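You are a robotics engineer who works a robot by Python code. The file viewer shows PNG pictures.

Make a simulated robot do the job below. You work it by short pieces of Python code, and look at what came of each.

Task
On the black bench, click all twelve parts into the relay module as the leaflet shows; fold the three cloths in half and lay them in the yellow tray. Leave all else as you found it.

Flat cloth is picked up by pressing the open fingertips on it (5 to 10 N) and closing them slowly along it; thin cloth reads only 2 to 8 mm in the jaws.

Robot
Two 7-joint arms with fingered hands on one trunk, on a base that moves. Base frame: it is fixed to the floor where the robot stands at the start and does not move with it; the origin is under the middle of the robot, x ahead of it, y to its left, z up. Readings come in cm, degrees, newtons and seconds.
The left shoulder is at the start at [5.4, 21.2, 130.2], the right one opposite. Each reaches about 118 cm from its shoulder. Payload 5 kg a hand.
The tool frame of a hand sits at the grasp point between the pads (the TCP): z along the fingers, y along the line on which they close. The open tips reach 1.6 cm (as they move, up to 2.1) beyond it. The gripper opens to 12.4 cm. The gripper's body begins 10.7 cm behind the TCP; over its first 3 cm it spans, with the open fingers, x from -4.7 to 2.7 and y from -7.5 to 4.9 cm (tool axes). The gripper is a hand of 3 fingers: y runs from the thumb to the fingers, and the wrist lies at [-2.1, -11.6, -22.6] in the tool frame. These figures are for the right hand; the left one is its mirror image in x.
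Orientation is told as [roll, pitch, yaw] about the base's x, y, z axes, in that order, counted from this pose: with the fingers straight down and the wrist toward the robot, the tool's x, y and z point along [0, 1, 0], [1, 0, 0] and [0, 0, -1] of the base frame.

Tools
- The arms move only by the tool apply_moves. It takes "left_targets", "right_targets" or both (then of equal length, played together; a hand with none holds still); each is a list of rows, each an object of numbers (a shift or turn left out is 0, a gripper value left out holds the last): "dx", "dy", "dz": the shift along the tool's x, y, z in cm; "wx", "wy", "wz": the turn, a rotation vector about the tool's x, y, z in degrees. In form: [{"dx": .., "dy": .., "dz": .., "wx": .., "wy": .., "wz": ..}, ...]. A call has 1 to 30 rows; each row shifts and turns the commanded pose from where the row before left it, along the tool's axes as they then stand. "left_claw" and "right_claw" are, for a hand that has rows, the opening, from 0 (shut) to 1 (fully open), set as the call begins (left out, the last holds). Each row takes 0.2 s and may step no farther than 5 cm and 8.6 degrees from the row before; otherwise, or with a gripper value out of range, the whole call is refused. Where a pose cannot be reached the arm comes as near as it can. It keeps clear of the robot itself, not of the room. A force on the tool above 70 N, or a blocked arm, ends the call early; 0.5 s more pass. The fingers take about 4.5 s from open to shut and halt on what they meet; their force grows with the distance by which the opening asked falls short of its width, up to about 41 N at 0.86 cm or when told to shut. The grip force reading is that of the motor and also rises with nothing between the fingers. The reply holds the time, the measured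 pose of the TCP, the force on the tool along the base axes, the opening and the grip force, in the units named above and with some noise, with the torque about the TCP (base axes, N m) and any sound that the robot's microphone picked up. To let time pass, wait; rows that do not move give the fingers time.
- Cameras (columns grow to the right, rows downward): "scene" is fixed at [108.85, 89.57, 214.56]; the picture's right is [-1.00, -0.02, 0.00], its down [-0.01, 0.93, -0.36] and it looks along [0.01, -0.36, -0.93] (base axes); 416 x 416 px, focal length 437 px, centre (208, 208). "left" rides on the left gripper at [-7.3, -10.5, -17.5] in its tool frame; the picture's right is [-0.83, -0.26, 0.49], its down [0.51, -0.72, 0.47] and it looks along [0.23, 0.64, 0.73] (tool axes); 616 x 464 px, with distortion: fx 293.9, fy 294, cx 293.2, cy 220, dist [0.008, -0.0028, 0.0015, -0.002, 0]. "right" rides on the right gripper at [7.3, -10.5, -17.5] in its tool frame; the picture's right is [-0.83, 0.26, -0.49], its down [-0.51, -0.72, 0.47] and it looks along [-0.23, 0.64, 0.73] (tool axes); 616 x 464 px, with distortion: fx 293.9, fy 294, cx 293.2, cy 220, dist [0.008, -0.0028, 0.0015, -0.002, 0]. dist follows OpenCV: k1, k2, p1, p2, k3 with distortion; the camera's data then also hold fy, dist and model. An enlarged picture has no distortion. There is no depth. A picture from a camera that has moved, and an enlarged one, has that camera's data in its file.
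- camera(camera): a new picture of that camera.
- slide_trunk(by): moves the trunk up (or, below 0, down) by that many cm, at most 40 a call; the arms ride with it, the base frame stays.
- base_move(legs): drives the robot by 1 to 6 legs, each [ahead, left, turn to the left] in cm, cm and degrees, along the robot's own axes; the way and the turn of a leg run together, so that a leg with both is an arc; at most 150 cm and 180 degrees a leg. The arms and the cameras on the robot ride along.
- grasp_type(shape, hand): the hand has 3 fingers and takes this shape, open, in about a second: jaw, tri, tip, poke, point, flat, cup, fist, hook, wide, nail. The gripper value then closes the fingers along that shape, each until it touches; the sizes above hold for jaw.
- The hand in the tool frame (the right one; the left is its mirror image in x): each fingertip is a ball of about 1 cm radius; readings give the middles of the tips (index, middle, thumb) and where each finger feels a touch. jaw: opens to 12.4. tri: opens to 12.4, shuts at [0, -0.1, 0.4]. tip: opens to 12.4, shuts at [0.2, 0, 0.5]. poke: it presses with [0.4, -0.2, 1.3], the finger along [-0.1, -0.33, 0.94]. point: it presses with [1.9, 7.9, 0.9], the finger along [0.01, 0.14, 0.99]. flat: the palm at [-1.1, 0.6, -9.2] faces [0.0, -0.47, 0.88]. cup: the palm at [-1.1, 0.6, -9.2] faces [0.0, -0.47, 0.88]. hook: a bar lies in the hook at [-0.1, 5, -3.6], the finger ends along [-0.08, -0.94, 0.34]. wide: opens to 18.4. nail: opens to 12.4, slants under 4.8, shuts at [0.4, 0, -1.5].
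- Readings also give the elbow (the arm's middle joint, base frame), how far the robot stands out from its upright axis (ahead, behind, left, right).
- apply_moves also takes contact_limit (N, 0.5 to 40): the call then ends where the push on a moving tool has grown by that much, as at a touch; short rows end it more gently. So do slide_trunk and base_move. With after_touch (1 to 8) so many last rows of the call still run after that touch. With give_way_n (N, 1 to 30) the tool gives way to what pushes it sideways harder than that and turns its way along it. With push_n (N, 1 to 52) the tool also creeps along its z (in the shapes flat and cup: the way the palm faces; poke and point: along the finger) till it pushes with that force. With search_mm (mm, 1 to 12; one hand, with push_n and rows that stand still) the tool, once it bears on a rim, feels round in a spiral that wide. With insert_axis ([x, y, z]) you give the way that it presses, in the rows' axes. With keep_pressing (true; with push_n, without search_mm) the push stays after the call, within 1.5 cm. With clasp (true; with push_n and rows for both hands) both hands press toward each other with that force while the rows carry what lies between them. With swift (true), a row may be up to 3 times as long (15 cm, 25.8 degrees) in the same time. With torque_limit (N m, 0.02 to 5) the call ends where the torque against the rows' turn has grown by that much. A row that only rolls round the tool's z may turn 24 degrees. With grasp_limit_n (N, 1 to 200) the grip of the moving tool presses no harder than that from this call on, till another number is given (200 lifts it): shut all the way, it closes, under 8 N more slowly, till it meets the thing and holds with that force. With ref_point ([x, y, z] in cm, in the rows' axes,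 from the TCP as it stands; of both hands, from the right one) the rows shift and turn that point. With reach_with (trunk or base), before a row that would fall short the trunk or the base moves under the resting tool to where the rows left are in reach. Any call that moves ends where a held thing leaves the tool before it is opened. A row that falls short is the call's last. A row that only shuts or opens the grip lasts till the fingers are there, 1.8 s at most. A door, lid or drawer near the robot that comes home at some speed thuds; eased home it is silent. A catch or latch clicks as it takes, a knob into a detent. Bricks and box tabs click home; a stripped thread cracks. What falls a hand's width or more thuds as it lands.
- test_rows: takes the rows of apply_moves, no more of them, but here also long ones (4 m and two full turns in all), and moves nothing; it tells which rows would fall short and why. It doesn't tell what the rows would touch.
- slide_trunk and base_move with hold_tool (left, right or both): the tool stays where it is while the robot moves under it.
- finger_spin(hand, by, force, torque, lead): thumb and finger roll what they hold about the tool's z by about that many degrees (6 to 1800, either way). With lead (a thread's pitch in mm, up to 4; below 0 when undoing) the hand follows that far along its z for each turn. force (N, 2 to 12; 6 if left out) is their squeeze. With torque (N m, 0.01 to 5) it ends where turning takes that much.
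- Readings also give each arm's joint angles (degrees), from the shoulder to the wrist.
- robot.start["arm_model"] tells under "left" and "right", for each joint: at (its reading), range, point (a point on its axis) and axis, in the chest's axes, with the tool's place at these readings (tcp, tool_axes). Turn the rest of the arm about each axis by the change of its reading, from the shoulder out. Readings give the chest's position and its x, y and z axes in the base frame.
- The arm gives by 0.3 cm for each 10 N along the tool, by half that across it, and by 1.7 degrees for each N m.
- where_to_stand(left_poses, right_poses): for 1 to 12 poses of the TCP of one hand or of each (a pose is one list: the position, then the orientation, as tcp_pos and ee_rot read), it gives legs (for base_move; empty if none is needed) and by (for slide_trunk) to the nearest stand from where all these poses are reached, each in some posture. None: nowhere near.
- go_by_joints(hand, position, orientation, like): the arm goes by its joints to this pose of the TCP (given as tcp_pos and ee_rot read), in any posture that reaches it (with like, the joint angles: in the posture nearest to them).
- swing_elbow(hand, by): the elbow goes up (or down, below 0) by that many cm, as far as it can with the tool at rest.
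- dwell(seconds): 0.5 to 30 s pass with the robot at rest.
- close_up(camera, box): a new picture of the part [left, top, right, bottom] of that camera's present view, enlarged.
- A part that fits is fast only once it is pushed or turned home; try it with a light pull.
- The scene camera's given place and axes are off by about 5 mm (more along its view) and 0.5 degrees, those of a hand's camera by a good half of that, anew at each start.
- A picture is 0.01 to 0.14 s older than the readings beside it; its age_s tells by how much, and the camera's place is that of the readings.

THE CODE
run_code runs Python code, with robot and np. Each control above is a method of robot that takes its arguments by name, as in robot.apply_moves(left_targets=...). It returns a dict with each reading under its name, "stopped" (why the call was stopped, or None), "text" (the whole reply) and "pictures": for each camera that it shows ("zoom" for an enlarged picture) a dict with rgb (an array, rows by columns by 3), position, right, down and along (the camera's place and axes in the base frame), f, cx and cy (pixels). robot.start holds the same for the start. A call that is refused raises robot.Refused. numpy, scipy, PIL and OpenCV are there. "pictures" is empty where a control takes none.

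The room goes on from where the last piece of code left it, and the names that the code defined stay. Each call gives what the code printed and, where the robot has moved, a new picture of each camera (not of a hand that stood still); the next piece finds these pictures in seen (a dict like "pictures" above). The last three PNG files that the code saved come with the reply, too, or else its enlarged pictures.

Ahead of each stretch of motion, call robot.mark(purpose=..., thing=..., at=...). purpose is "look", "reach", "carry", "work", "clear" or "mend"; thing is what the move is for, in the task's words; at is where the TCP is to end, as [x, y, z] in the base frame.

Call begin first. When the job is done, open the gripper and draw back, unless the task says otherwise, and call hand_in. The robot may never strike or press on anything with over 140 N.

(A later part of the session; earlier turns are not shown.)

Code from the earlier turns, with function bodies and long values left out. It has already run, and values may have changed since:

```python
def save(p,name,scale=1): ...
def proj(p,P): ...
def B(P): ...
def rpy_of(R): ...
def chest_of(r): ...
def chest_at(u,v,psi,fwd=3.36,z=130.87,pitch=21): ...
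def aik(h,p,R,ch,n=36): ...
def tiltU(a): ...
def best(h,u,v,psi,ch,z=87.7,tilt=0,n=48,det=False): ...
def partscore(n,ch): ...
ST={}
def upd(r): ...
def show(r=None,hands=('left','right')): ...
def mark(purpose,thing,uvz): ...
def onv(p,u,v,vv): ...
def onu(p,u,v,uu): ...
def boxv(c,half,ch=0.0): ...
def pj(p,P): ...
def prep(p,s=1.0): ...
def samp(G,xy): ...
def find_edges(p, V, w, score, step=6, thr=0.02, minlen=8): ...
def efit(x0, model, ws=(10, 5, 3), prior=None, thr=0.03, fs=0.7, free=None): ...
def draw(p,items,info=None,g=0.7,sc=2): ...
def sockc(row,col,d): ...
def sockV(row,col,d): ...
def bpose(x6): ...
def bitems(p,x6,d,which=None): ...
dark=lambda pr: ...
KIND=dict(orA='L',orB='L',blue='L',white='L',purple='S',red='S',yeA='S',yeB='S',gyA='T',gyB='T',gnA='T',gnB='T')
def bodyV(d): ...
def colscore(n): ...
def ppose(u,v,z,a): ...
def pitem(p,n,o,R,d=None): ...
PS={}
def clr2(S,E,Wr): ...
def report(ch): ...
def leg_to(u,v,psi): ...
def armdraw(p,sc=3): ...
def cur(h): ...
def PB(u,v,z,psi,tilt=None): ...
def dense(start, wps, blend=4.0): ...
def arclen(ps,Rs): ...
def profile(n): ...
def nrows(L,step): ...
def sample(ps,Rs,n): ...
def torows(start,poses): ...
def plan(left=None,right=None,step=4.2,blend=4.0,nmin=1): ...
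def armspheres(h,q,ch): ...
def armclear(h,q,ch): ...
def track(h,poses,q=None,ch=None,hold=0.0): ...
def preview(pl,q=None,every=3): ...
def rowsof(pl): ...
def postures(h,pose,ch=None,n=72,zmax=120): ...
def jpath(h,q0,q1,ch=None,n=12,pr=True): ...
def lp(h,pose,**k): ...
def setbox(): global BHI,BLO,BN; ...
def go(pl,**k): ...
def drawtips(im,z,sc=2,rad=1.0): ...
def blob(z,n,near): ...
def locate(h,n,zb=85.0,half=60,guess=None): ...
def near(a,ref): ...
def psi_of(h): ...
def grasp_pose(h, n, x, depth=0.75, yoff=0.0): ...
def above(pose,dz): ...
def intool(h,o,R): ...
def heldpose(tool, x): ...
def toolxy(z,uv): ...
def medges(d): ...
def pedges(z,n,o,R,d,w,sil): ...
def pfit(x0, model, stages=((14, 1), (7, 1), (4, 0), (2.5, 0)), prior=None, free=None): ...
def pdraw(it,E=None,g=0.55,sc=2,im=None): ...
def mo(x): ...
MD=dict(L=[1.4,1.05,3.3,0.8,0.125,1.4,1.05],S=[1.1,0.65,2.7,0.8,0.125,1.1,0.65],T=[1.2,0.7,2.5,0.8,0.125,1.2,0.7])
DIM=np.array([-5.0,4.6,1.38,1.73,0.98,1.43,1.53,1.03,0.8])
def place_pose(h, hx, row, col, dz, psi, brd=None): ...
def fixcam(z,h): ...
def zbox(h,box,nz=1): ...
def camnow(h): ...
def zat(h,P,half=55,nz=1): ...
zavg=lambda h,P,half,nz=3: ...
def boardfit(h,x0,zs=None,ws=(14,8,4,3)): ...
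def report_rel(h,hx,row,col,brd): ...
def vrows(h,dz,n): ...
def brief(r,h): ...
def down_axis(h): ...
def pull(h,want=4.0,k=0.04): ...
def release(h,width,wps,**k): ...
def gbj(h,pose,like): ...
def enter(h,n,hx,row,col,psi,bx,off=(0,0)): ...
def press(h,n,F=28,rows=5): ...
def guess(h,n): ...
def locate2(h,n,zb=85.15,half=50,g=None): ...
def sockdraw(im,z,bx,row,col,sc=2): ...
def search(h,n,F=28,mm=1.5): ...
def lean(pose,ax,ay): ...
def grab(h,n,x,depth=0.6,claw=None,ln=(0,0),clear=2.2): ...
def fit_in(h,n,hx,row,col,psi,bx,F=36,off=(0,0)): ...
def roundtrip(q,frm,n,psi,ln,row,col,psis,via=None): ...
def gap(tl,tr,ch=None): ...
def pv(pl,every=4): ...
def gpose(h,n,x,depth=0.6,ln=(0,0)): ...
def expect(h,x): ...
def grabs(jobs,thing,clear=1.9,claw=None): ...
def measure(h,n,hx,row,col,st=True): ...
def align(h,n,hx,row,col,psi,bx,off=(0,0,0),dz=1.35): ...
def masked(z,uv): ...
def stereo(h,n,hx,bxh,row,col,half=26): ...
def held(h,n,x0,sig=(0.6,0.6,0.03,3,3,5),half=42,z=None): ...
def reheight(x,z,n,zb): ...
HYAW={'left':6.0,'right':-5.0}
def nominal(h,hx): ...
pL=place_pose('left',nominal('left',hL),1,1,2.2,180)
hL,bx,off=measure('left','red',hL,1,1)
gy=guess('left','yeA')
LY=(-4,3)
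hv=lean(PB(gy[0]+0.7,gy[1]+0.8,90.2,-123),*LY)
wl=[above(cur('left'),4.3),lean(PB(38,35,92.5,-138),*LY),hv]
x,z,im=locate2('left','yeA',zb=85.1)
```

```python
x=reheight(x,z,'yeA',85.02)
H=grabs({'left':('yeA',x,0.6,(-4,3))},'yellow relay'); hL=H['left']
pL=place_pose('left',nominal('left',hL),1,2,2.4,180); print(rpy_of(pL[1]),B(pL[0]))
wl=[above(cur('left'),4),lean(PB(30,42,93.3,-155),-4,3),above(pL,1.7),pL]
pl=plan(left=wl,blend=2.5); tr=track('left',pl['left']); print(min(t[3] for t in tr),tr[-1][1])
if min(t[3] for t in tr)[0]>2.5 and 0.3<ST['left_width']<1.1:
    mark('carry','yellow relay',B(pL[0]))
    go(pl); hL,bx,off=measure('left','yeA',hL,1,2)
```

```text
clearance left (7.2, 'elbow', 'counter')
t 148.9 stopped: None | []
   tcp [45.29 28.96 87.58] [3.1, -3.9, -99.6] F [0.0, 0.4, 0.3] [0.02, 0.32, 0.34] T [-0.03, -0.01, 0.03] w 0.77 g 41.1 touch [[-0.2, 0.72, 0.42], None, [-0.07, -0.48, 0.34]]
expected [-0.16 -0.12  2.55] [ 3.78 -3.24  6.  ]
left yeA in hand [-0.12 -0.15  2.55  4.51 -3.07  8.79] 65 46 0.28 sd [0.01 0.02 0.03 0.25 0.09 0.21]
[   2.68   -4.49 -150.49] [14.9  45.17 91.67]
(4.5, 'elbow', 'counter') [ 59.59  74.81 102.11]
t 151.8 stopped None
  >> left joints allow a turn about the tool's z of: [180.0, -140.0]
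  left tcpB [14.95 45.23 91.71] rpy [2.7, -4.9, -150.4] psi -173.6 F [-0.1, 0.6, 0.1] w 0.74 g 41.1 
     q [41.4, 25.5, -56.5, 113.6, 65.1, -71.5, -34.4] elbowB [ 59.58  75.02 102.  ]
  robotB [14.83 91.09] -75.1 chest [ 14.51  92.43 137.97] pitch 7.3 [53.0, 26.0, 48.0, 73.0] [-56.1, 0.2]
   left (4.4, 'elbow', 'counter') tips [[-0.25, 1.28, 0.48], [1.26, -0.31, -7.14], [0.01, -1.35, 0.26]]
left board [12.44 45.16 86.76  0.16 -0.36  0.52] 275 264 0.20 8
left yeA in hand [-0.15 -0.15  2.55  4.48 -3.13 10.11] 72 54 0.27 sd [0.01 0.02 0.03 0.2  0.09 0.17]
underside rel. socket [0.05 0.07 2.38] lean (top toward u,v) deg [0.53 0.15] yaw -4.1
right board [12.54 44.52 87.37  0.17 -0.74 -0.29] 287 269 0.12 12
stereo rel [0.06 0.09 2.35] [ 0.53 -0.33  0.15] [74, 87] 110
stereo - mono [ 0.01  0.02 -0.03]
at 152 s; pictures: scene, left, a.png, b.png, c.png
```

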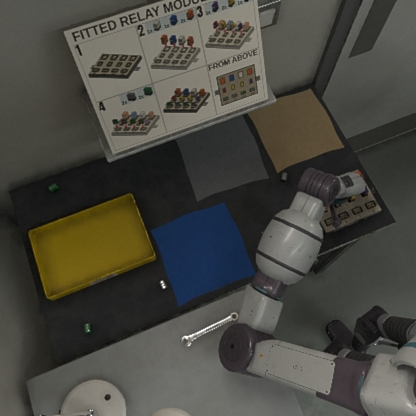

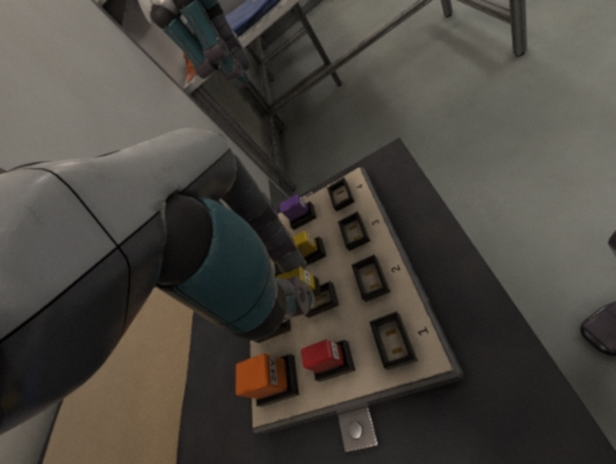

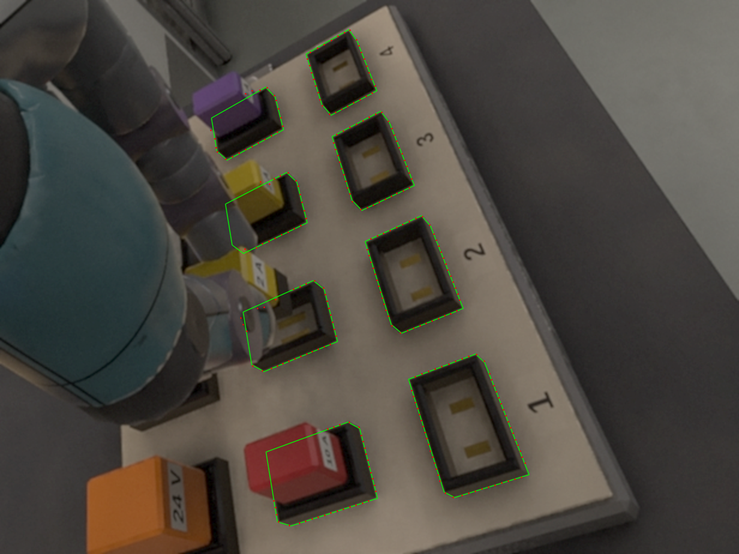

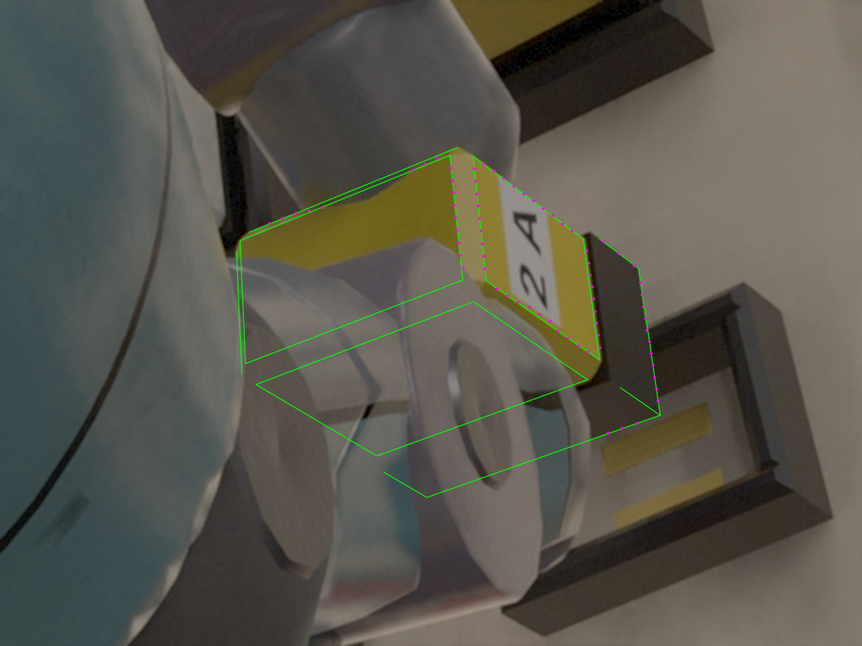

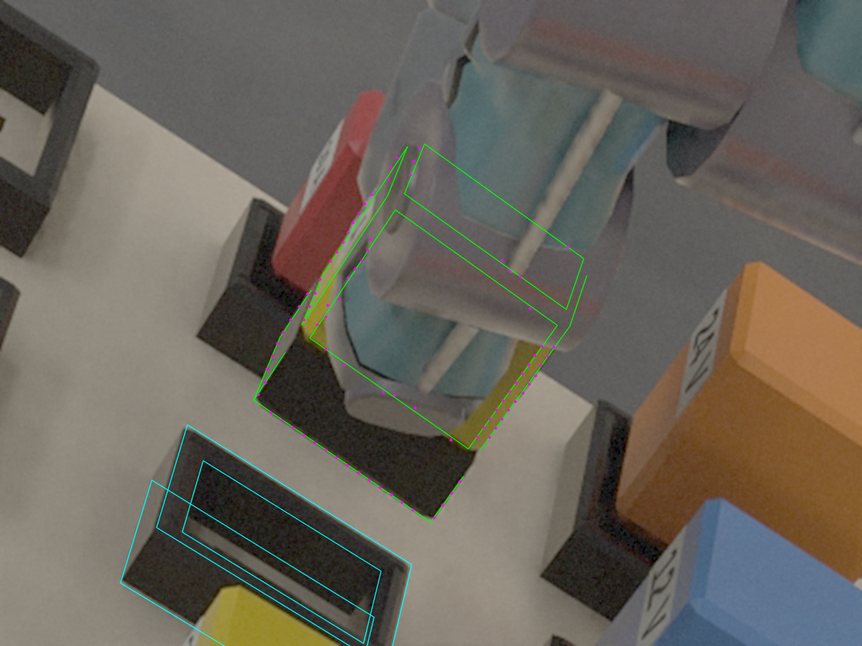

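```python
ok=fit_in('left','yeA',hL,1,2,180,bx,F=34,off=-off[:2]*0.8)
def good(h,pose,ch=None,cmin=2.5,mmin=8):
    ps=[p for p in postures(h,pose,ch=ch,zmax=124) if p[3][0]>cmin and p[2]>mmin]
    if not ps: return 'none'
    return '%d: '%len(ps)+' .. '.join('%s el%s %.0f'%(np.round(p[0]).astype(int),np.round(p[1]).astype(int),p[3][0]) for p in (ps[0],ps[len(ps)//2],ps[-1]))
for n in('gyA','gyB','gnB','gnA'):
    g=guess('left',n)
    for k in(90,0):
        for h in('left','right'):
            for s in(0,180):
                psi=(g[2]+k+s+180)%360-180
                if h=='left' and 30<psi<140 or h=='right' and(psi>110 or psi<-110): continue
                print(n,'narrow' if k else 'ends',h,'%.0f'%psi,good(h,lean(PB(g[0],g[1],87.4,psi),-4,0)))
for c in(1,4):
    for h,psi in(('left',-83),('right',-95)): print('t',c,h,good(h,lean(PB(12.4+(2.5-c)*4.8,49.8,89,psi),-4,0)))
```

```text
t 154.8 stopped: stopped in row 13 (left hand): the force on the tool changed by as much as was asked; the commanded pose now lies on the row's line, as far along as the tool got | ["stopped in row 13 (left hand): the force on the tool changed by as much as was asked; the commanded pose now lies on the row's line, as far along as the tool got"]
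   tcp [14.88 45.1  90.14] [2.8, -4.3, -146.5] F [0.2, -1.2, 1.6] None T [-0.1, -0.01, 0.05] w 0.75 g 40.5 touch [[-0.29, 0.73, 0.4], None, [-0.19, -0.68, 0.35]]
underside rel. socket [ 0.   -0.06  0.81] lean (top toward u,v) deg [-0.08  0.16] yaw -0.2
t 156.1 stopped: None | ['heard: snap']
   tcp [14.86 45.21 89.32] [3.0, -4.8, -146.5] F [2.3, 1.4, 30.1] [1.49, 1.02, 18.16] T [-0.08, 0.06, 0.09] w 0.85 g 41.1 touch [[-0.18, 0.72, 0.38], None, [0.04, -0.53, 0.34]]
underside rel. socket [-0.04  0.03 -0.01] lean (top toward u,v) deg [0.38 0.44] yaw -0.2
t 157.4 stopped: None | []
   tcp [14.84 45.19 89.4 ] [2.7, -4.4, -146.5] F [-3.1, -0.5, -3.6] [-2.84, -0.5, -2.76] T [-0.09, 0.04, 0.06] w 0.83 g 41.0 touch [[-0.26, 0.71, 0.42], None, [-0.01, -0.58, 0.33]]
   rose 0.08 for 1.50 asked
holds
gyA narrow left 145 11: [  52   10  -45   70   78 -104  -94] el[ 50  63 106] 3 .. [ 64  17 -69  70  98 -89 -94] el[ 56  60 113] 3 .. [ 78  19 -95  70 119 -75 -98] el[ 59  57 122] 3
gyA narrow left -35 9: [ 19 -14 -29  98 -45 -96  58] el[26 80 93] 6 .. [  28   -2  -41   98  -30 -106   70] el[36 76 94] 6 .. [  82   14 -107   98   40 -100  132] el[ 55  55 124] 7
gyA narrow right -35 22: [ 17  -4  -4 109  20 -84 -33] el[ 1 75 91] 4 .. [ 35  35 -45 109  38 -61   9] el[-24  58 103] 7 .. [ 17   0  -7 109  22 -83 -29] el[-2 74 91] 3
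gyA ends left -125 16: [ 19 -11  -9 104  17 -85 -38] el[30 81 92] 7 .. [ 49  32 -64 104  42 -55  14] el[ 65  73 107] 8 .. [ 18 -14  -6 104  15 -86 -42] el[27 81 93] 8
gyA ends right 55 12: [ 77  31 -94  77 119 -72 -95] el[-16  41 123] 7 .. [ 57  27 -60  77  95 -90 -90] el[-15  46 111] 7 .. [  46   17  -35   77   76 -106  -91] el[ -9  52 103] 7
gyB narrow left -174 4: [  28   41   -3   78   81 -106  -95] el[ 69  89 105] 7 .. [  29   47  -12   78   89 -100  -94] el[ 72  90 108] 5 .. [ 30  50 -17  78  92 -97 -94] el[ 74  90 110] 3
gyB narrow left 6 3: [ 23 -13  28 108 -50 -85  42] el[30 78 93] 5 .. [ 22 -10  24 108 -48 -88  45] el[33 80 93] 4 .. [ 20  -6  21 108 -45 -91  48] el[35 82 92] 3
gyB narrow right 6 11: [  80  -12 -105   62   83  -32   -5] el[ 19  46 123] 9 .. [ 67 -11 -86  62  66 -44 -11] el[ 17  50 115] 9 .. [ 55 -14 -67  62  51 -56 -20] el[ 18  55 108] 9
gyB ends left -84 8: [  1  39  10 109  44 -64  -4] el[ 65 104 101] 3 .. [ -1  54  -2 109  47 -52  10] el[ 73 106 110] 4 .. [ 30 -11  53 109  11 -94 -60] el[34 74 95] 3
gyB ends right 96 none
gyB ends right -84 none
gnB narrow left 171 none
gnB narrow left -9 20: [ 15  38  10  91   2 -81  56] el[ 66  96 101] 4 .. [ 70 -10  92  91 -47 -45 -24] el[ 41  54 116] 7 .. [ 40  -2  55  91 -33 -67   6] el[44 69 99] 3
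gnB narrow right -9 none
gnB ends left -99 none
gnB ends right 81 none
gnB ends right -99 none
gnA narrow left -79 none
gnA narrow right 101 none
gnA narrow right -79 none
gnA ends left 11 none
gnA ends left -169 none
gnA ends right 11 none
t 1 left 16: [-10 -13 -29 130 -26 -77   5] el[ 21 104  93] 8 .. [ 45  30 -82 130   2 -96  78] el[ 62  75 104] 6 .. [  79   25 -116  130   16  -90  110] el[ 63  60 122] 8
t 1 right 14: [-11  -9 -23 135 -37 -83  27] el[ 0 99 92] 8 .. [   5   17  -41  135  -25 -101   55] el[-17  81  91] 8 .. [ -9  -5 -25 135 -36 -86  31] el[-3 97 91] 8
t 4 left 19: [ -5 -12 -47 121 -38 -82  24] el[ 21 100  92] 8 .. [  43   11  -85  121   -3 -104   78] el[48 70 99] 3 .. [  80    4 -116  121   25  -97  118] el[ 47  52 122] 8
t 4 right none
at 157 s; pictures: scene, left
```

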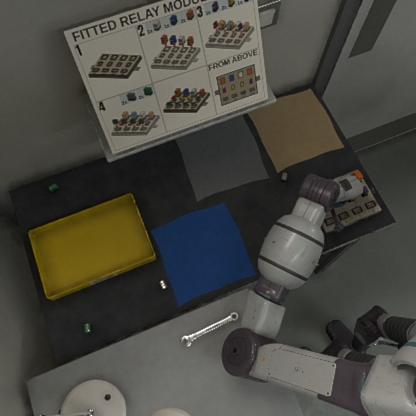

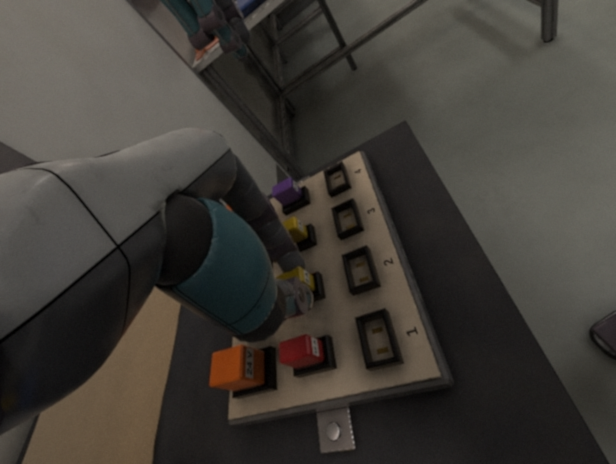

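```python
def fastgood(h,pose,ch,n=36):
    r=aik(h,pose[0],pose[1],ch,n)
    if r is None: return []
    Q,m,S,E,Wr=r; Eb=B(E); ok=(m>10)&(Eb[:,2]<126)&(Q[:,0]<100)
    out=[]
    for i in np.where(ok)[0]:
        c=armclear(h,Q[i],ch)
        if c[0]>2.5: out.append((Q[i],Eb[i],c))
    return out
def CH(u,v,hd): return chest_at(u,v,hd,fwd=-1.3,z=137.95,pitch=7.3)
print(CH(14.83,91.09,-75.1)[0],chest_of(ST)[0])
tests=[('gyA','left',25.8,30.9,87.4,-30,-6),('gyB','left',73.8,48.9,87.4,10,-4),('gyB2','left',73.8,48.9,87.4,-170,-4),('gnB','left',97.8,52.3,87.4,-5,-4),('gnA','left',95.5,6.4,87.4,-75,-4),('t1','left',19.6,49.8,89,-83,-4),('t4','left',5.2,49.8,89,-83,-4),
 ('tanL','left',23,15,86.5,-98,0),('tanR','right',3,15,86.5,-82,0),('gryL','left',50,15,86.5,-98,0),('gryR','right',30,15,86.5,-82,0),('bluL','left',69,43,86.5,-98,0),('bluR','right',49,43,86.5,-82,0),('trL','left',100,34,88,-98,0),('trR','right',80,34,88,-82,0),('trL2','left',100,23,101,-98,0),('trR2','right',80,23,101,-82,0)]
for st in[(14.8,91,-75),(22,88,-80),(26,84,-85),(26,88,-85),(26,88,-70),(24,84,-70),(28,92,-80),(22,84,-60)]:
    ch=CH(*st); print(st,' '.join('%s:%d'%(t[0],len(fastgood(t[1],lean(PB(*t[2:6]),t[6],0),ch))) for t in tests))
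```

```text
[ 49.81  82.77 137.95] [ 49.74  82.79 137.95]
(14.8, 91, -75) gyA:2 gyB:1 gyB2:2 gnB:10 gnA:0 t1:9 t4:10 tanL:10 tanR:12 gryL:12 gryR:11 bluL:4 bluR:10 trL:12 trR:0 trL2:0 trR2:0
(22, 88, -80) gyA:0 gyB:0 gyB2:2 gnB:5 gnA:0 t1:7 t4:5 tanL:10 tanR:10 gryL:7 gryR:8 bluL:3 bluR:11 trL:13 trR:0 trL2:10 trR2:0
(26, 84, -85) gyA:0 gyB:0 gyB2:1 gnB:4 gnA:17 t1:2 t4:2 tanL:7 tanR:9 gryL:6 gryR:8 bluL:1 bluR:11 trL:10 trR:0 trL2:10 trR2:0
(26, 88, -85) gyA:0 gyB:0 gyB2:1 gnB:3 gnA:19 t1:2 t4:3 tanL:8 tanR:12 gryL:7 gryR:8 bluL:2 bluR:11 trL:14 trR:0 trL2:9 trR2:0
(26, 88, -70) gyA:1 gyB:0 gyB2:1 gnB:3 gnA:0 t1:7 t4:4 tanL:9 tanR:9 gryL:8 gryR:7 bluL:2 bluR:10 trL:13 trR:5 trL2:9 trR2:0
(24, 84, -70) gyA:0 gyB:0 gyB2:1 gnB:3 gnA:24 t1:5 t4:4 tanL:10 tanR:9 gryL:6 gryR:6 bluL:2 bluR:8 trL:14 trR:0 trL2:9 trR2:0
(28, 92, -80) gyA:0 gyB:0 gyB2:0 gnB:2 gnA:0 t1:6 t4:4 tanL:9 tanR:13 gryL:9 gryR:12 bluL:1 bluR:11 trL:13 trR:0 trL2:9 trR2:0
(22, 84, -60) gyA:0 gyB:0 gyB2:2 gnB:3 gnA:0 t1:8 t4:5 tanL:8 tanR:8 gryL:9 gryR:6 bluL:3 bluR:4 trL:13 trR:7 trL2:9 trR2:0
at 157 s; pictures: none, as the robot has not moved
```

```python
MD['E']=[0.7,1.2,2.5,0.8,0.125,0.7,1.2]; KIND['gyA']='E'; PS['gyA'][2]=145.4
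g=guess('left','gyA'); print(g)
hv=lean(PB(g[0]+0.7,g[1]+0.8,90.0,-120),-4,0)
wl=[above(cur('left'),4.5),lean(PB(24,37,93.6,-138),-4,0),hv]
pl=plan(left=wl,blend=2.5,step=3.2); pv(pl,every=3)
if min(t[3] for t in track('left',pl['left']))[0]>2.5:
    mark('reach','grey terminal block',B(hv[0]))
    release('left',2.1,wl,blend=2.5,step=3.2)
    x,z,im=locate2('left','gyA',zb=85.0); save(im,'a.png',0.8)
```

```text
[ 25.78  30.88 145.4 ]
left 12 rows; worst (2.3, 'elbow', 'counter')
    [14.8 45.2 90.4] [ 40  26 -57 114  61 -70 -31] el [ 59  76 101] err 0.0 (3.7, 'elbow', 'counter')
    [17.9 42.4 93.8] [ 41  27 -53 116  58 -71 -21] el [ 61  76 102] err 0.0 (4.6, 'elbow', 'counter')
    [22.8 38.1 93.6] [ 39  28 -48 114  51 -70  -9] el [ 61  77 102] err 0.0 (4.4, 'elbow', 'counter')
    [25.7 33.3 91.1] [ 37  26 -46 110  39 -69   3] el [ 59  78 100] err 0.0 (2.9, 'elbow', 'counter')
    [26.5 31.7 90. ] [ 36  24 -45 108  35 -68   7] el [ 58  78 100] err 0.0 (2.3, 'elbow', 'counter')
every row is in reach
at 157 s; pictures: scene
```

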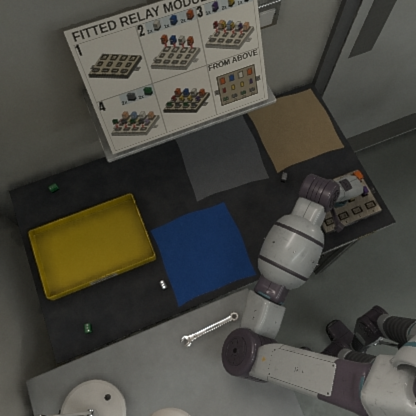

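```python
def choose(h,pose,ez,side=lambda E:E[0]>48,q0=None,pr=True):
    ps=[p for p in postures(h,pose,n=144,zmax=126) if side(p[1])]
    q,E,m,c=min(ps,key=lambda p:abs(p[1][2]-ez)); q0=ST[h+'_joint angles'] if q0 is None else q0
    cl=jpath(h,q0,q,n=9,pr=pr); print('posture',np.round(q),np.round(E),'margin %.0f'%m,c,'path',cl); return q,cl
up=above(cur('left'),4.6); qup=track('left',[up])[0][0]
hv=lean(PB(g[0]+0.7,g[1]+0.8,90.3,-120),-4,0)
q,cl=choose('left',hv,107,q0=qup)
```

```text
[14.8 45.2 94. ] [   3.   -4. -147.] el [ 60.  75. 102.] (4.6, 'elbow', 'counter')
    [16.1 43.5 93.2] [   2.   -3. -140.] el [ 60.  74. 103.] (5.2, 'elbow', 'counter')
    [17.4 41.9 92.6] [   1.   -2. -133.] el [ 61.  74. 103.] (5.8, 'elbow', 'counter')
    [18.8 40.2 92. ] [   1.   -2. -127.] el [ 62.  74. 104.] (6.3, 'elbow', 'counter')
    [20.2 38.5 91.4] [   1.   -2. -121.] el [ 62.  74. 105.] (6.9, 'elbow', 'counter')
    [21.7 36.8 91. ] [   1.   -2. -114.] el [ 63.  74. 105.] (7.5, 'elbow', 'counter')
    [23.2 35.1 90.7] [   0.   -2. -108.] el [ 64.  74. 106.] (8.1, 'elbow', 'counter')
    [24.8 33.4 90.4] [   0.   -3. -102.] el [ 64.  74. 106.] (8.7, 'elbow', 'counter')
    [26.5 31.7 90.3] [ -0.  -4. -97.] el [ 65.  74. 107.] (9.4, 'elbow', 'counter')
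posture [ 48.  32. -61. 108.  38. -60.  19.] [ 65.  74. 107.] margin 36 (9.4, 'elbow', 'counter') path (4.6, 'elbow', 'counter')
at 157 s; pictures: none, as the robot has not moved
```

```python
up=above(cur('left'),5.4); qup=track('left',[up])[0][0]
hv=lean(PB(g[0]+1.0,g[1]+1.2,92.6,-120),-4,0)
q,cl=choose('left',hv,108,q0=qup)
mark('clear','yellow relay',B(up[0]))
release('left',2.1,[up],step=2.5)
mark('reach','grey terminal block',B(hv[0]))
gbj('left',hv,q)
x,z,im=locate2('left','gyA',zb=85.0); save(im,'a.png',0.8)
```

```text
[14.8 45.2 94.8] [   3.   -4. -147.] el [ 60.  74. 102.] (4.9, 'elbow', 'counter')
    [16.2 43.6 94.2] [   2.   -3. -140.] el [ 60.  74. 103.] (5.5, 'elbow', 'counter')
    [17.5 42.  93.7] [   1.   -2. -133.] el [ 61.  74. 104.] (6.2, 'elbow', 'counter')
    [19.  40.4 93.3] [   1.   -2. -127.] el [ 62.  74. 104.] (6.8, 'elbow', 'counter')
    [20.4 38.7 92.9] [   1.   -1. -121.] el [ 63.  74. 105.] (7.5, 'elbow', 'counter')
    [21.9 37.1 92.7] [   1.   -2. -115.] el [ 64.  74. 106.] (8.2, 'elbow', 'counter')
    [23.5 35.4 92.6] [   1.   -2. -108.] el [ 64.  74. 106.] (8.9, 'elbow', 'counter')
    [25.1 33.7 92.5] [   0.   -3. -103.] el [ 65.  74. 107.] (9.6, 'elbow', 'counter')
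    [26.8 32.1 92.6] [ -0.  -4. -97.] el [ 66.  74. 108.] (8.6, 'elbow', 'lampH')
posture [ 49.  33. -61. 110.  40. -62.  20.] [ 66.  74. 108.] margin 34 (8.6, 'elbow', 'lampH') path (4.9, 'elbow', 'counter')
t 160.5 stopped None
  >> left joints allow a turn about the tool's z of: [180.0, -130.0]
  left tcpB [14.88 45.14 94.96] rpy [2.8, -4.3, -146.5] psi -169.7 F [0.1, 0.4, -0.2] w 2.42 g 0.0 
     q [42.7, 25.3, -55.5, 117.0, 62.8, -73.5, -27.4] elbowB [ 59.74  74.08 102.61]
  robotB [14.83 91.09] -75.1 chest [ 14.47  92.42 137.97] pitch 7.3 [52.0, 26.0, 48.0, 73.0] [-56.1, 0.2]
   (5.0, 'elbow', 'counter')
t 162.4 stopped None
  left tcpB [26.79 32.07 92.58] rpy [-0.2, -4.0, -96.7] psi -119.9 F [-0.1, 0.6, 0.1] w 2.42 g 0.0 
     q [48.6, 32.8, -59.6, 110.3, 39.7, -62.6, 19.4] elbowB [ 65.46  74.02 107.39]
  robotB [14.83 91.09] -75.1 chest [ 14.47  92.41 137.95] pitch 7.3 [65.0, 26.0, 53.0, 73.0] [-56.1, 0.2]
   (9.2, 'elbow', 'lampH')
gyA left at [ 25.77  30.68 146.27  85.09] 105 96 0.22 sd [0.   0.03 0.18 0.04] guess [ 25.78  30.88 145.4 ]
at 162 s; pictures: scene, left, a.png
```

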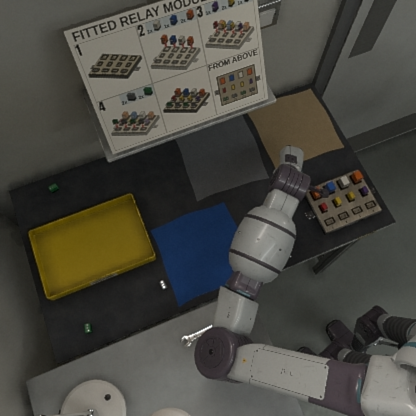

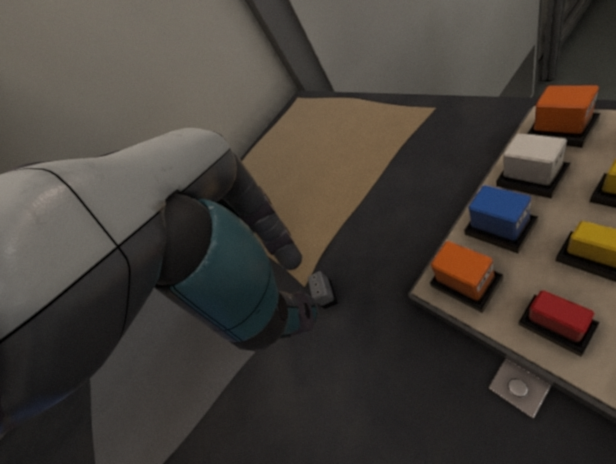

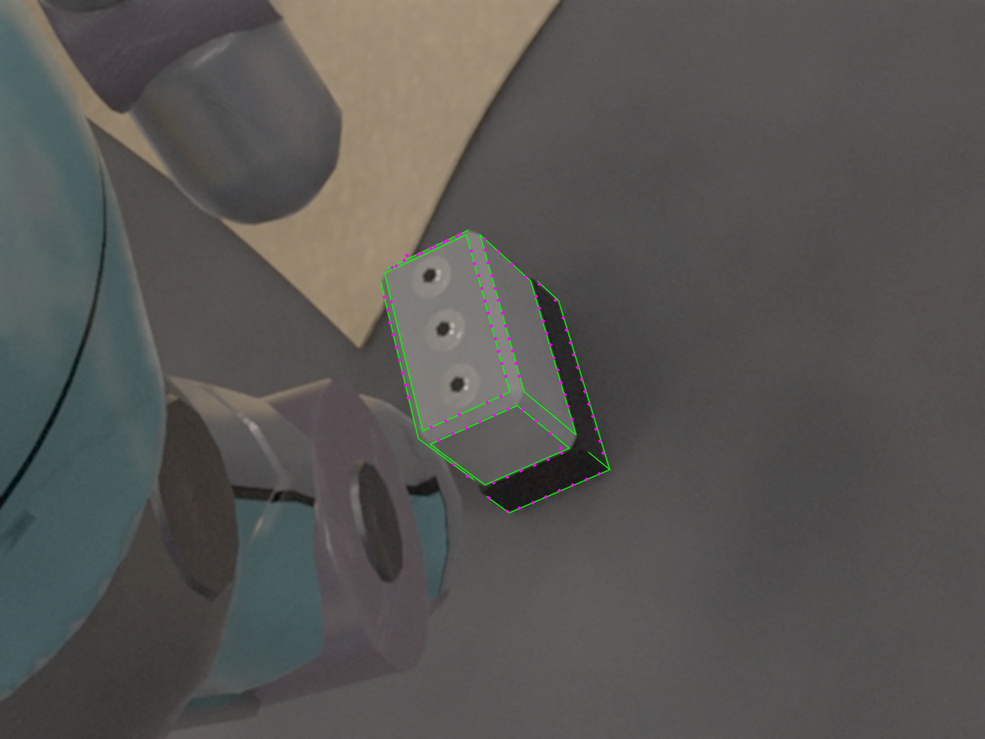

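```python
x=reheight(x,z,'gyA',85.03); HYAW['left']=5.0
H=grabs({'left':('gyA',x,0.6,(-4,0))},'grey terminal block',claw=3.7/12.4,clear=2.2); hL=H['left']
pL=place_pose('left',hL,2,4,2.2,180); print(rpy_of(pL[1]),B(pL[0]))
wl=[above(cur('left'),6.2),lean(PB(19,45,94,-155),-4,0),above(pL,1.8),pL]
pv(plan(left=wl,blend=2.5,step=3.6),every=2)
```

```text
clearance left (7.9, 'palm', 'relays')
t 165.8 stopped: None | []
   tcp [25.91 30.62 87.37] [0.3, -3.9, -96.9] F [-0.1, 0.2, 0.4] [-0.03, 0.24, 0.36] T [0.0, -0.02, 0.02] w 1.7 g 40.7 touch [[-0.21, 1.19, 0.33], None, [-0.05, -1.25, 0.26]]
expected [-0.14 -0.11  2.34] [ 3.89 -0.42  5.  ]
left gyA in hand [-0.17 -0.25  2.34  3.81 -0.09  5.41] 73 59 0.16 sd [0.01 0.02 0.02 0.38 0.07 0.21]
[  -0.21   -3.44 -150.85] [ 5.09 49.5  91.28]
left 14 rows; worst (6.6, 'elbow', 'lampH')
    [25.9 30.6 88.5] [ 47  30 -61 105  37 -59  18] el [ 64  74 106] err 0.0 (8.3, 'elbow', 'counter')
    [25.4 31.8 93.5] [ 50  31 -60 110  41 -63  17] el [ 65  73 108] err 0.0 (9.6, 'elbow', 'lampH')
    [23.  36.7 93.8] [ 50  34 -62 114  49 -61   8] el [ 66  74 108] err 0.0 (7.9, 'elbow', 'lampH')
    [20.6 41.6 93.9] [ 51  35 -65 118  56 -60  -1] el [ 67  74 109] err 0.0 (6.8, 'elbow', 'lampH')
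    [16.6 45.8 93.8] [ 52  33 -68 120  60 -61  -9] el [ 66  73 109] err 0.0 (8.0, 'elbow', 'lampH')
    [10.3 47.8 93.4] [ 53  27 -72 118  62 -63 -13] el [ 62  69 108] err 0.0 (10.0, 'elbow', 'counter')
    [ 5.2 49.5 92.4] [ 54  21 -75 115  63 -64 -17] el [ 58  67 107] err 0.0 (9.1, 'elbow', 'counter')
    [ 5.1 49.5 91.3] [ 53  21 -76 114  62 -63 -17] el [ 58  67 106] err 0.0 (8.7, 'elbow', 'counter')
every row is in reach
at 166 s; pictures: scene, left, left.png
```

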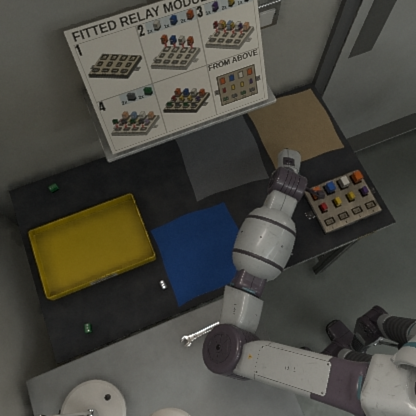

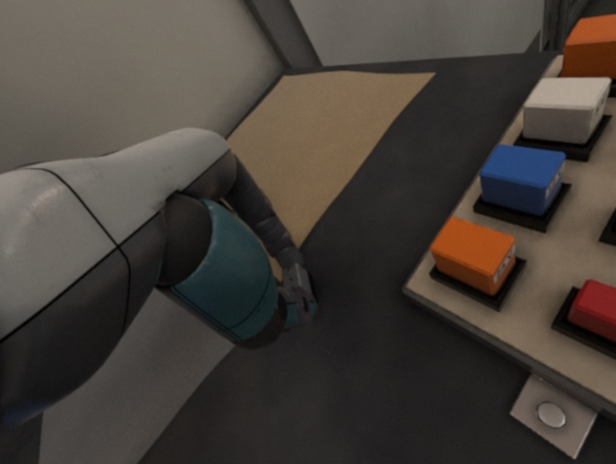

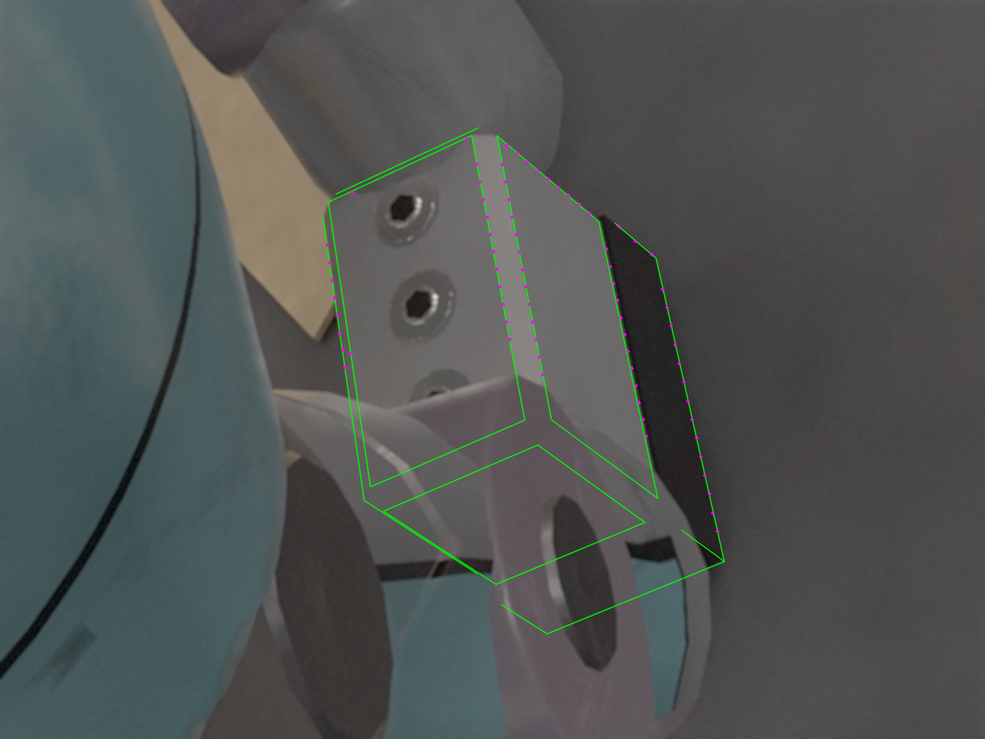

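```python
def report_rel(h,hx,row,col,brd):
    o,R=heldpose(cur(h),hx); ob,Rb=bpose(brd); d=Rb.T@(o-ob)-sockc(row,col,DIM); ax=Rb.T@R
    print('underside rel. socket',d,'lean (top toward u,v) deg',np.degrees(ax[:2,2]),'yaw %.1f'%((np.degrees(np.arctan2(ax[1,0],ax[0,0]))+45)%90-45)); return d
mark('carry','grey terminal block',B(pL[0]))
go(plan(left=wl,blend=2.5,step=3.6)); hL,bx,off=measure('left','gyA',hL,2,4)
```

```text
t 169.2 stopped None
  >> left joints allow a turn about the tool's z of: [180.0, -120.0]
  left tcpB [ 5.21 49.53 91.31] rpy [0.0, -3.6, -150.9] psi -174.1 F [-0.1, 0.4, -0.2] w 1.7 g 41.1 
     q [52.9, 21.4, -75.5, 114.4, 62.0, -62.9, -17.5] elbowB [ 57.79  67.5  106.2 ]
  robotB [14.83 91.09] -75.1 chest [ 14.53  92.42 137.95] pitch 7.4 [49.0, 26.0, 43.0, 73.0] [-56.1, 0.2]
   left (8.6, 'elbow', 'counter') tips [[-0.25, 1.81, 0.49], [1.25, -0.17, -7.1], [-0.08, -1.91, 0.29]]
left board [12.43 45.13 86.82  0.   -0.54  0.65] 141 138 0.07 3
left gyA in hand [-0.15 -0.28  2.34 -0.67  3.72  7.2 ] 45 37 0.25 sd [0.01 0.02 0.03 0.42 0.09 0.2 ]
underside rel. socket [0.17 0.04 2.21] lean (top toward u,v) deg [4.67 4.07] yaw -1.6
right board [12.5  44.53 87.42  0.16 -0.65 -0.26] 212 167 0.24 12
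stereo rel [0.19 0.05 2.23] [-0.09  0.21  0.04] [42, 62] 65
stereo - mono [0.02 0.01 0.03]
at 169 s; pictures: scene, left, a.png, b.png, c.png
```

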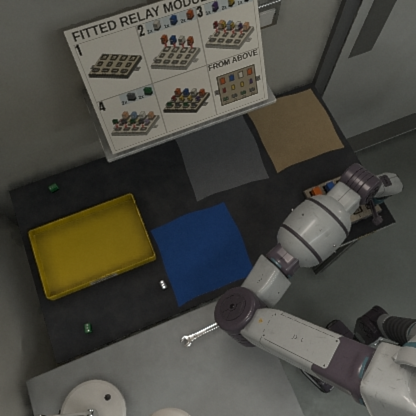

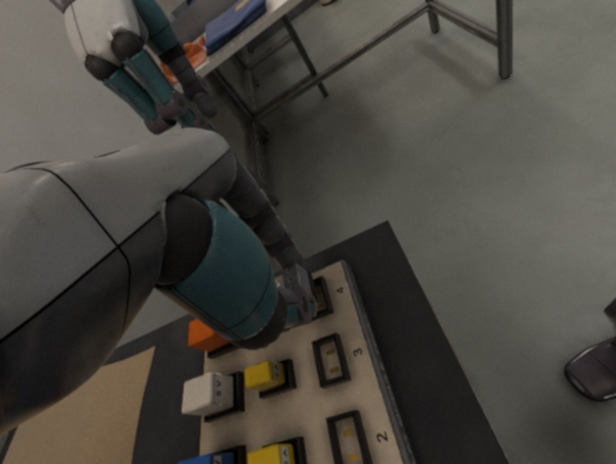

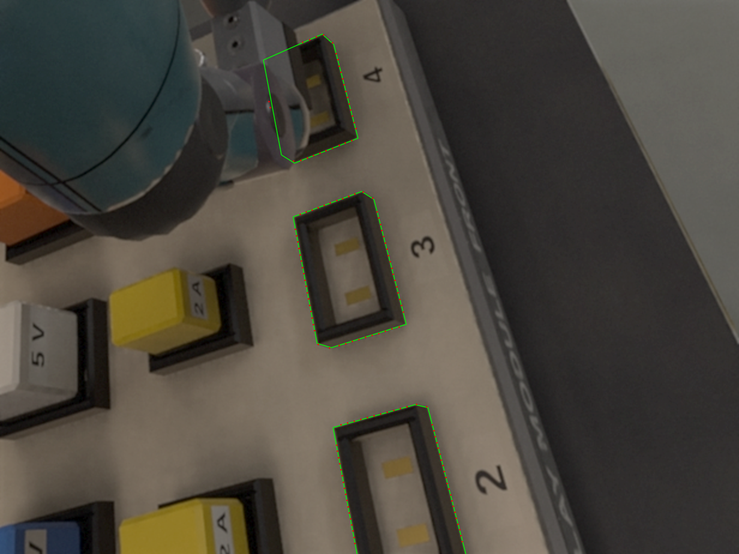

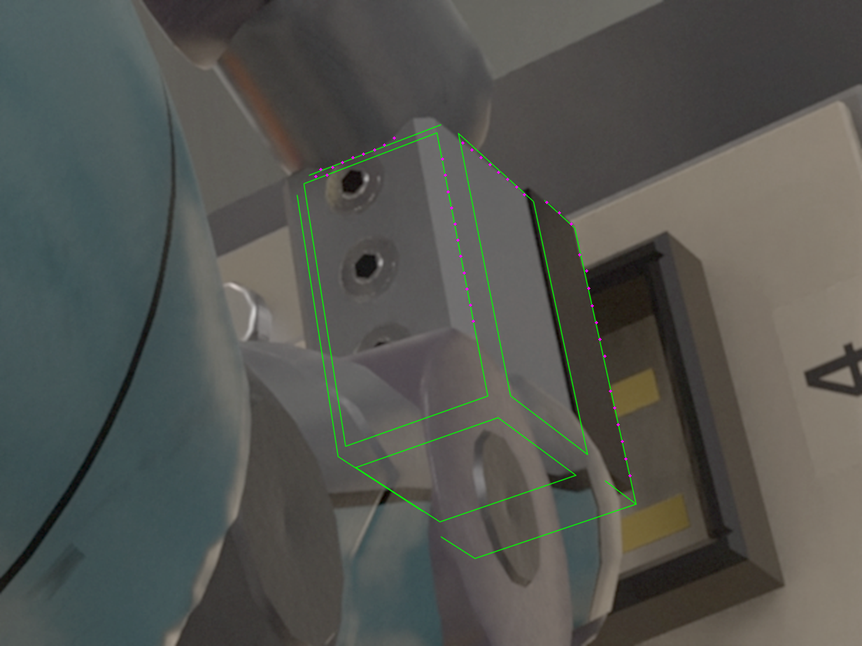

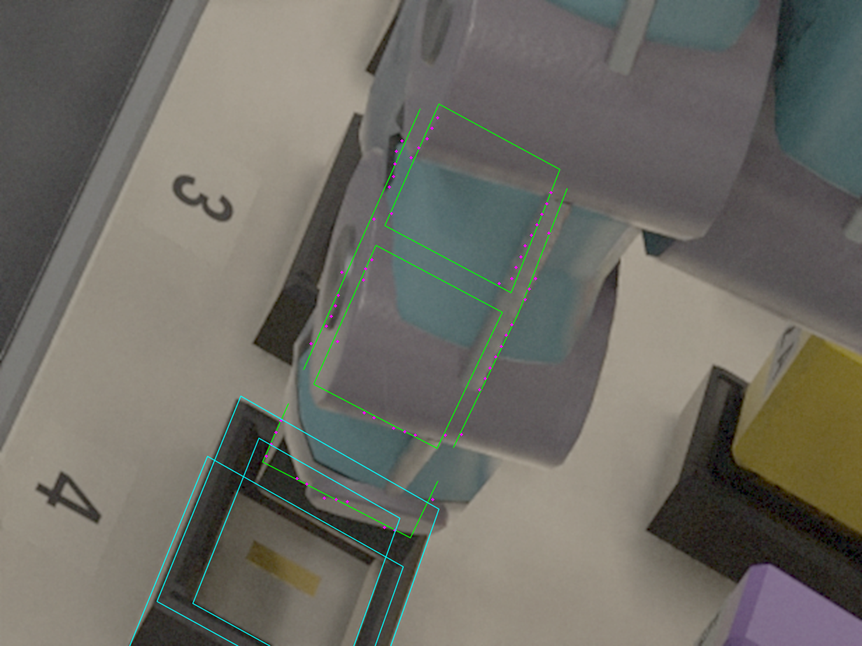

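```python
def held(h,n,x0,sig=(0.6,0.6,0.03,3,3,5),half=42,z=None):
    p,R=cur(h)
    if z is None: z=zavg(h,p+R@np.array([0,0,1.2]),half)
    x0=np.array(x0,float); mo=lambda x:[(z,n,*heldpose(z['tool'],x),MD[KIND[n]])]; pr=lambda x:(x-x0)/np.array(sig)*0.7; best=None
    sg=1 if h=='left' else -1
    starts=[(0,0,0,0),(0,0,4*sg,0),(0,0,-3*sg,0),(0.1,0,0,0),(-0.1,0,0,0),(0,0.12,0,0),(0,-0.12,0,0),(0,0,0,1),(0.15,0.15,0,1),(-0.15,0.15,0,1),(0.15,-0.15,0,1),(-0.15,-0.15,0,1),(0,0.35,0,1),(0,-0.35,0,1)]
    for dx,dy,dw,sil in starts:
        try:
            x=x0+[dx,dy,0,0,0,dw]
            if sil:
                x,i=pfit(x,mo,stages=((18,1),(10,1)),prior=pr,free=[0,1,5]); x,i=pfit(x,mo,stages=((8,1),),prior=pr)
            else: x,i=pfit(x,mo,stages=((8,0),),prior=pr,free=[0,1,5])
            x,i=pfit(x,mo,stages=((5,0),(3.5,0),(2.5,0)),prior=pr)
        except Exception as e: continue
        if best is None or i['inl']>best[1]['inl']: best=(x,i)
    x,i=best
    print(h,n,'in hand',x,i['n'],i['inl'],'%.2f'%i['med'],'sd',i['sd'])
    return x,z,pdraw(mo(x)[0],i['E'][0])
def boardfit(h,x0,zs=None,ws=(14,8,4,3)):
    o,R=bpose(x0); c=camnow(h); vis=[]
    for r_ in range(3):
        for c_ in(1,2,3,4):
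            P=o+R@sockc(r_,c_,DIM); q=proj(c,P)[0]; t=toolxy(c,q)[0]
            if 15<q[0]<600 and 15<q[1]<460 and (t[0]>0.3 or t[1]<-5.5): vis.append((r_,c_))
    if zs is None:
        q=np.vstack([proj(c,sockV(a,b,DIM)@R.T+o) for a,b in vis]); lo=np.maximum(q.min(0)-12,0); hi=np.minimum(q.max(0)+12,[616,464])
        zs=zbox(h,[lo[0],lo[1],hi[0],hi[1]],2)
    mo=lambda x:bitems(zs,x,DIM,vis)
    x,i=efit(x0,mo,ws=ws[:2],thr=0.02,free=[0,1,2,5]); x,i=efit(x,mo,ws=ws[2:],thr=0.02,prior=lambda x:x[3:5]/0.3)
    print(h,'board',x,i['n'],i['inl'],'%.2f'%i['med'],len(vis)); return x,zs,draw(zs,mo(x),i)
hL,bx,off=measure('left','gyA',H['left'],2,4,st=False)
```

```text
left board [12.43 45.13 86.82  0.11 -0.58  0.68] 176 171 0.07 4
left gyA in hand [-0.17 -0.25  2.35  3.84 -0.13  5.57] 73 63 0.20 sd [0.01 0.02 0.02 0.39 0.08 0.23]
underside rel. socket [0.14 0.07 2.2 ] lean (top toward u,v) deg [0.34 0.14] yaw -0.3
at 169 s; pictures: a.png, b.png
```

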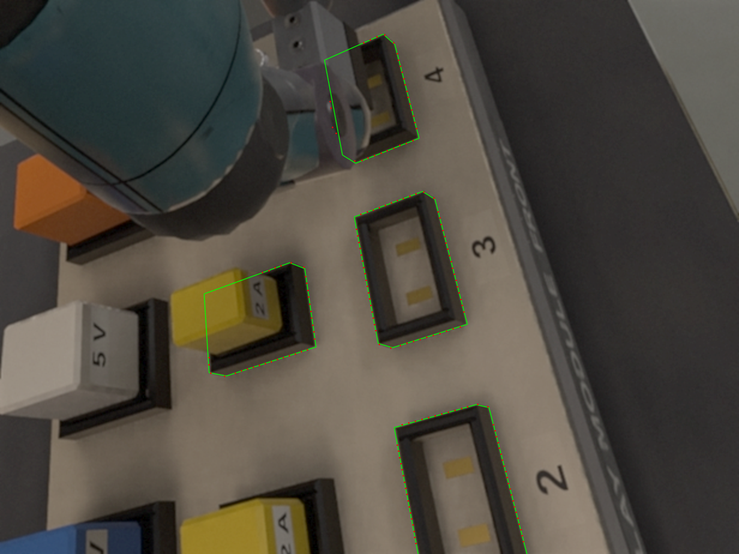

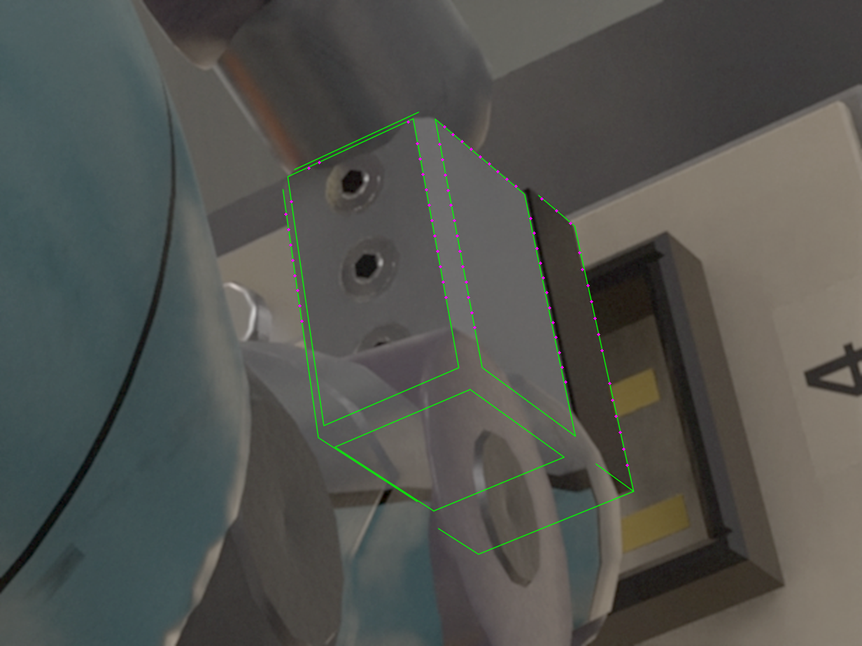

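```python
ok=fit_in('left','gyA',hL,2,4,180,bx,F=34)
g=guess('left','gyB'); LB=(-4,3)
hv=lean(PB(g[0]+0.5,g[1]+0.3,90.5,-169),*LB)
wl=[above(cur('left'),5),lean(PB(55,49,93.5,-170),*LB),hv]
pv(plan(left=wl,blend=3),every=2)
```

```text
t 171.4 stopped: stopped in row 9 (left hand): the force on the tool changed by as much as was asked; the commanded pose now lies on the row's line, as far along as the tool got | ["stopped in row 9 (left hand): the force on the tool changed by as much as was asked; the commanded pose now lies on the row's line, as far along as the tool got"]
   tcp [ 5.12 49.49 89.93] [-0.4, -3.3, -150.9] F [1.1, -0.1, 1.8] None T [-0.08, -0.02, 0.05] w 1.73 g 41.2 touch [[-0.16, 1.22, 0.44], None, [-0.12, -1.23, 0.3]]
underside rel. socket [0.05 0.04 0.82] lean (top toward u,v) deg [ 0.08 -0.29] yaw -0.4
t 172.6 stopped: None | ['heard: snap']
   tcp [ 5.1  49.49 89.17] [-0.2, -3.7, -150.8] F [7.3, 1.6, 33.6] [5.07, 1.45, 18.72] T [0.03, -0.09, 0.1] w 1.79 g 40.4 touch [[-0.23, 1.23, 0.46], None, [0.06, -1.24, 0.33]]
underside rel. socket [0.   0.03 0.06] lean (top toward u,v) deg [ 0.46 -0.05] yaw -0.3
t 173.9 stopped: None | []
   tcp [ 5.08 49.47 89.33] [-0.4, -3.3, -150.8] F [2.3, 0.3, -3.3] [2.38, 0.03, -2.05] T [-0.08, -0.01, 0.09] w 1.76 g 41.2 touch [[-0.23, 1.25, 0.41], None, [-0.11, -1.14, 0.31]]
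   rose 0.16 for 1.65 asked
holds
left 20 rows; worst (-5.5, 'fore', 'lampH')
    [ 5.1 49.5 90.7] [ 53  21 -76 114  62 -63 -18] el [ 58  68 106] err 0.0 (8.3, 'elbow', 'counter')
    [ 9.4 49.4 94.3] [ 54  26 -73 118  66 -65 -18] el [ 61  68 108] err 0.0 (10.5, 'elbow', 'counter')
    [17.5 49.4 94.1] [ 54  35 -70 121  72 -62 -25] el [ 67  73 110] err 0.0 (6.0, 'elbow', 'lampH')
    [25.7 49.3 94. ] [ 53  44 -67 121  79 -60 -33] el [ 72  78 113] err 0.0 (0.4, 'elbow', 'lampH')
    [33.8 49.2 93.9] [ 52  52 -65 120  86 -59 -44] el [ 76  83 116] err 0.0 (-3.2, 'elbow', 'lampH')
    [42.  49.1 93.7] [ 50  59 -62 116  95 -59 -55] el [ 79  87 119] err 0.0 (-3.2, 'elbow', 'lampH')
    [50.1 49.  93.6] [ 49  65 -59 111 103 -60 -66] el [ 80  91 121] err 0.0 (-4.9, 'fore', 'lampH')
    [58.2 49.  93. ] [ 48  68 -57 104 109 -63 -76] el [ 81  93 123] err 0.0 (-5.5, 'fore', 'lampH')
    [66.3 49.1 91.7] [ 47  69 -56  95 114 -67 -86] el [ 81  94 124] err 0.0 (-5.5, 'fore', 'lampH')
    [73.  49.2 90.7] [ 47  69 -55  86 117 -72 -94] el [ 81  93 124] err 0.0 (-5.5, 'fore', 'lampH')
    [74.3 49.2 90.5] [ 48  69 -55  84 117 -73 -96] el [ 81  93 124] err 0.0 (-5.5, 'fore', 'lampH')
every row is in reach
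at 174 s; pictures: scene, left
```

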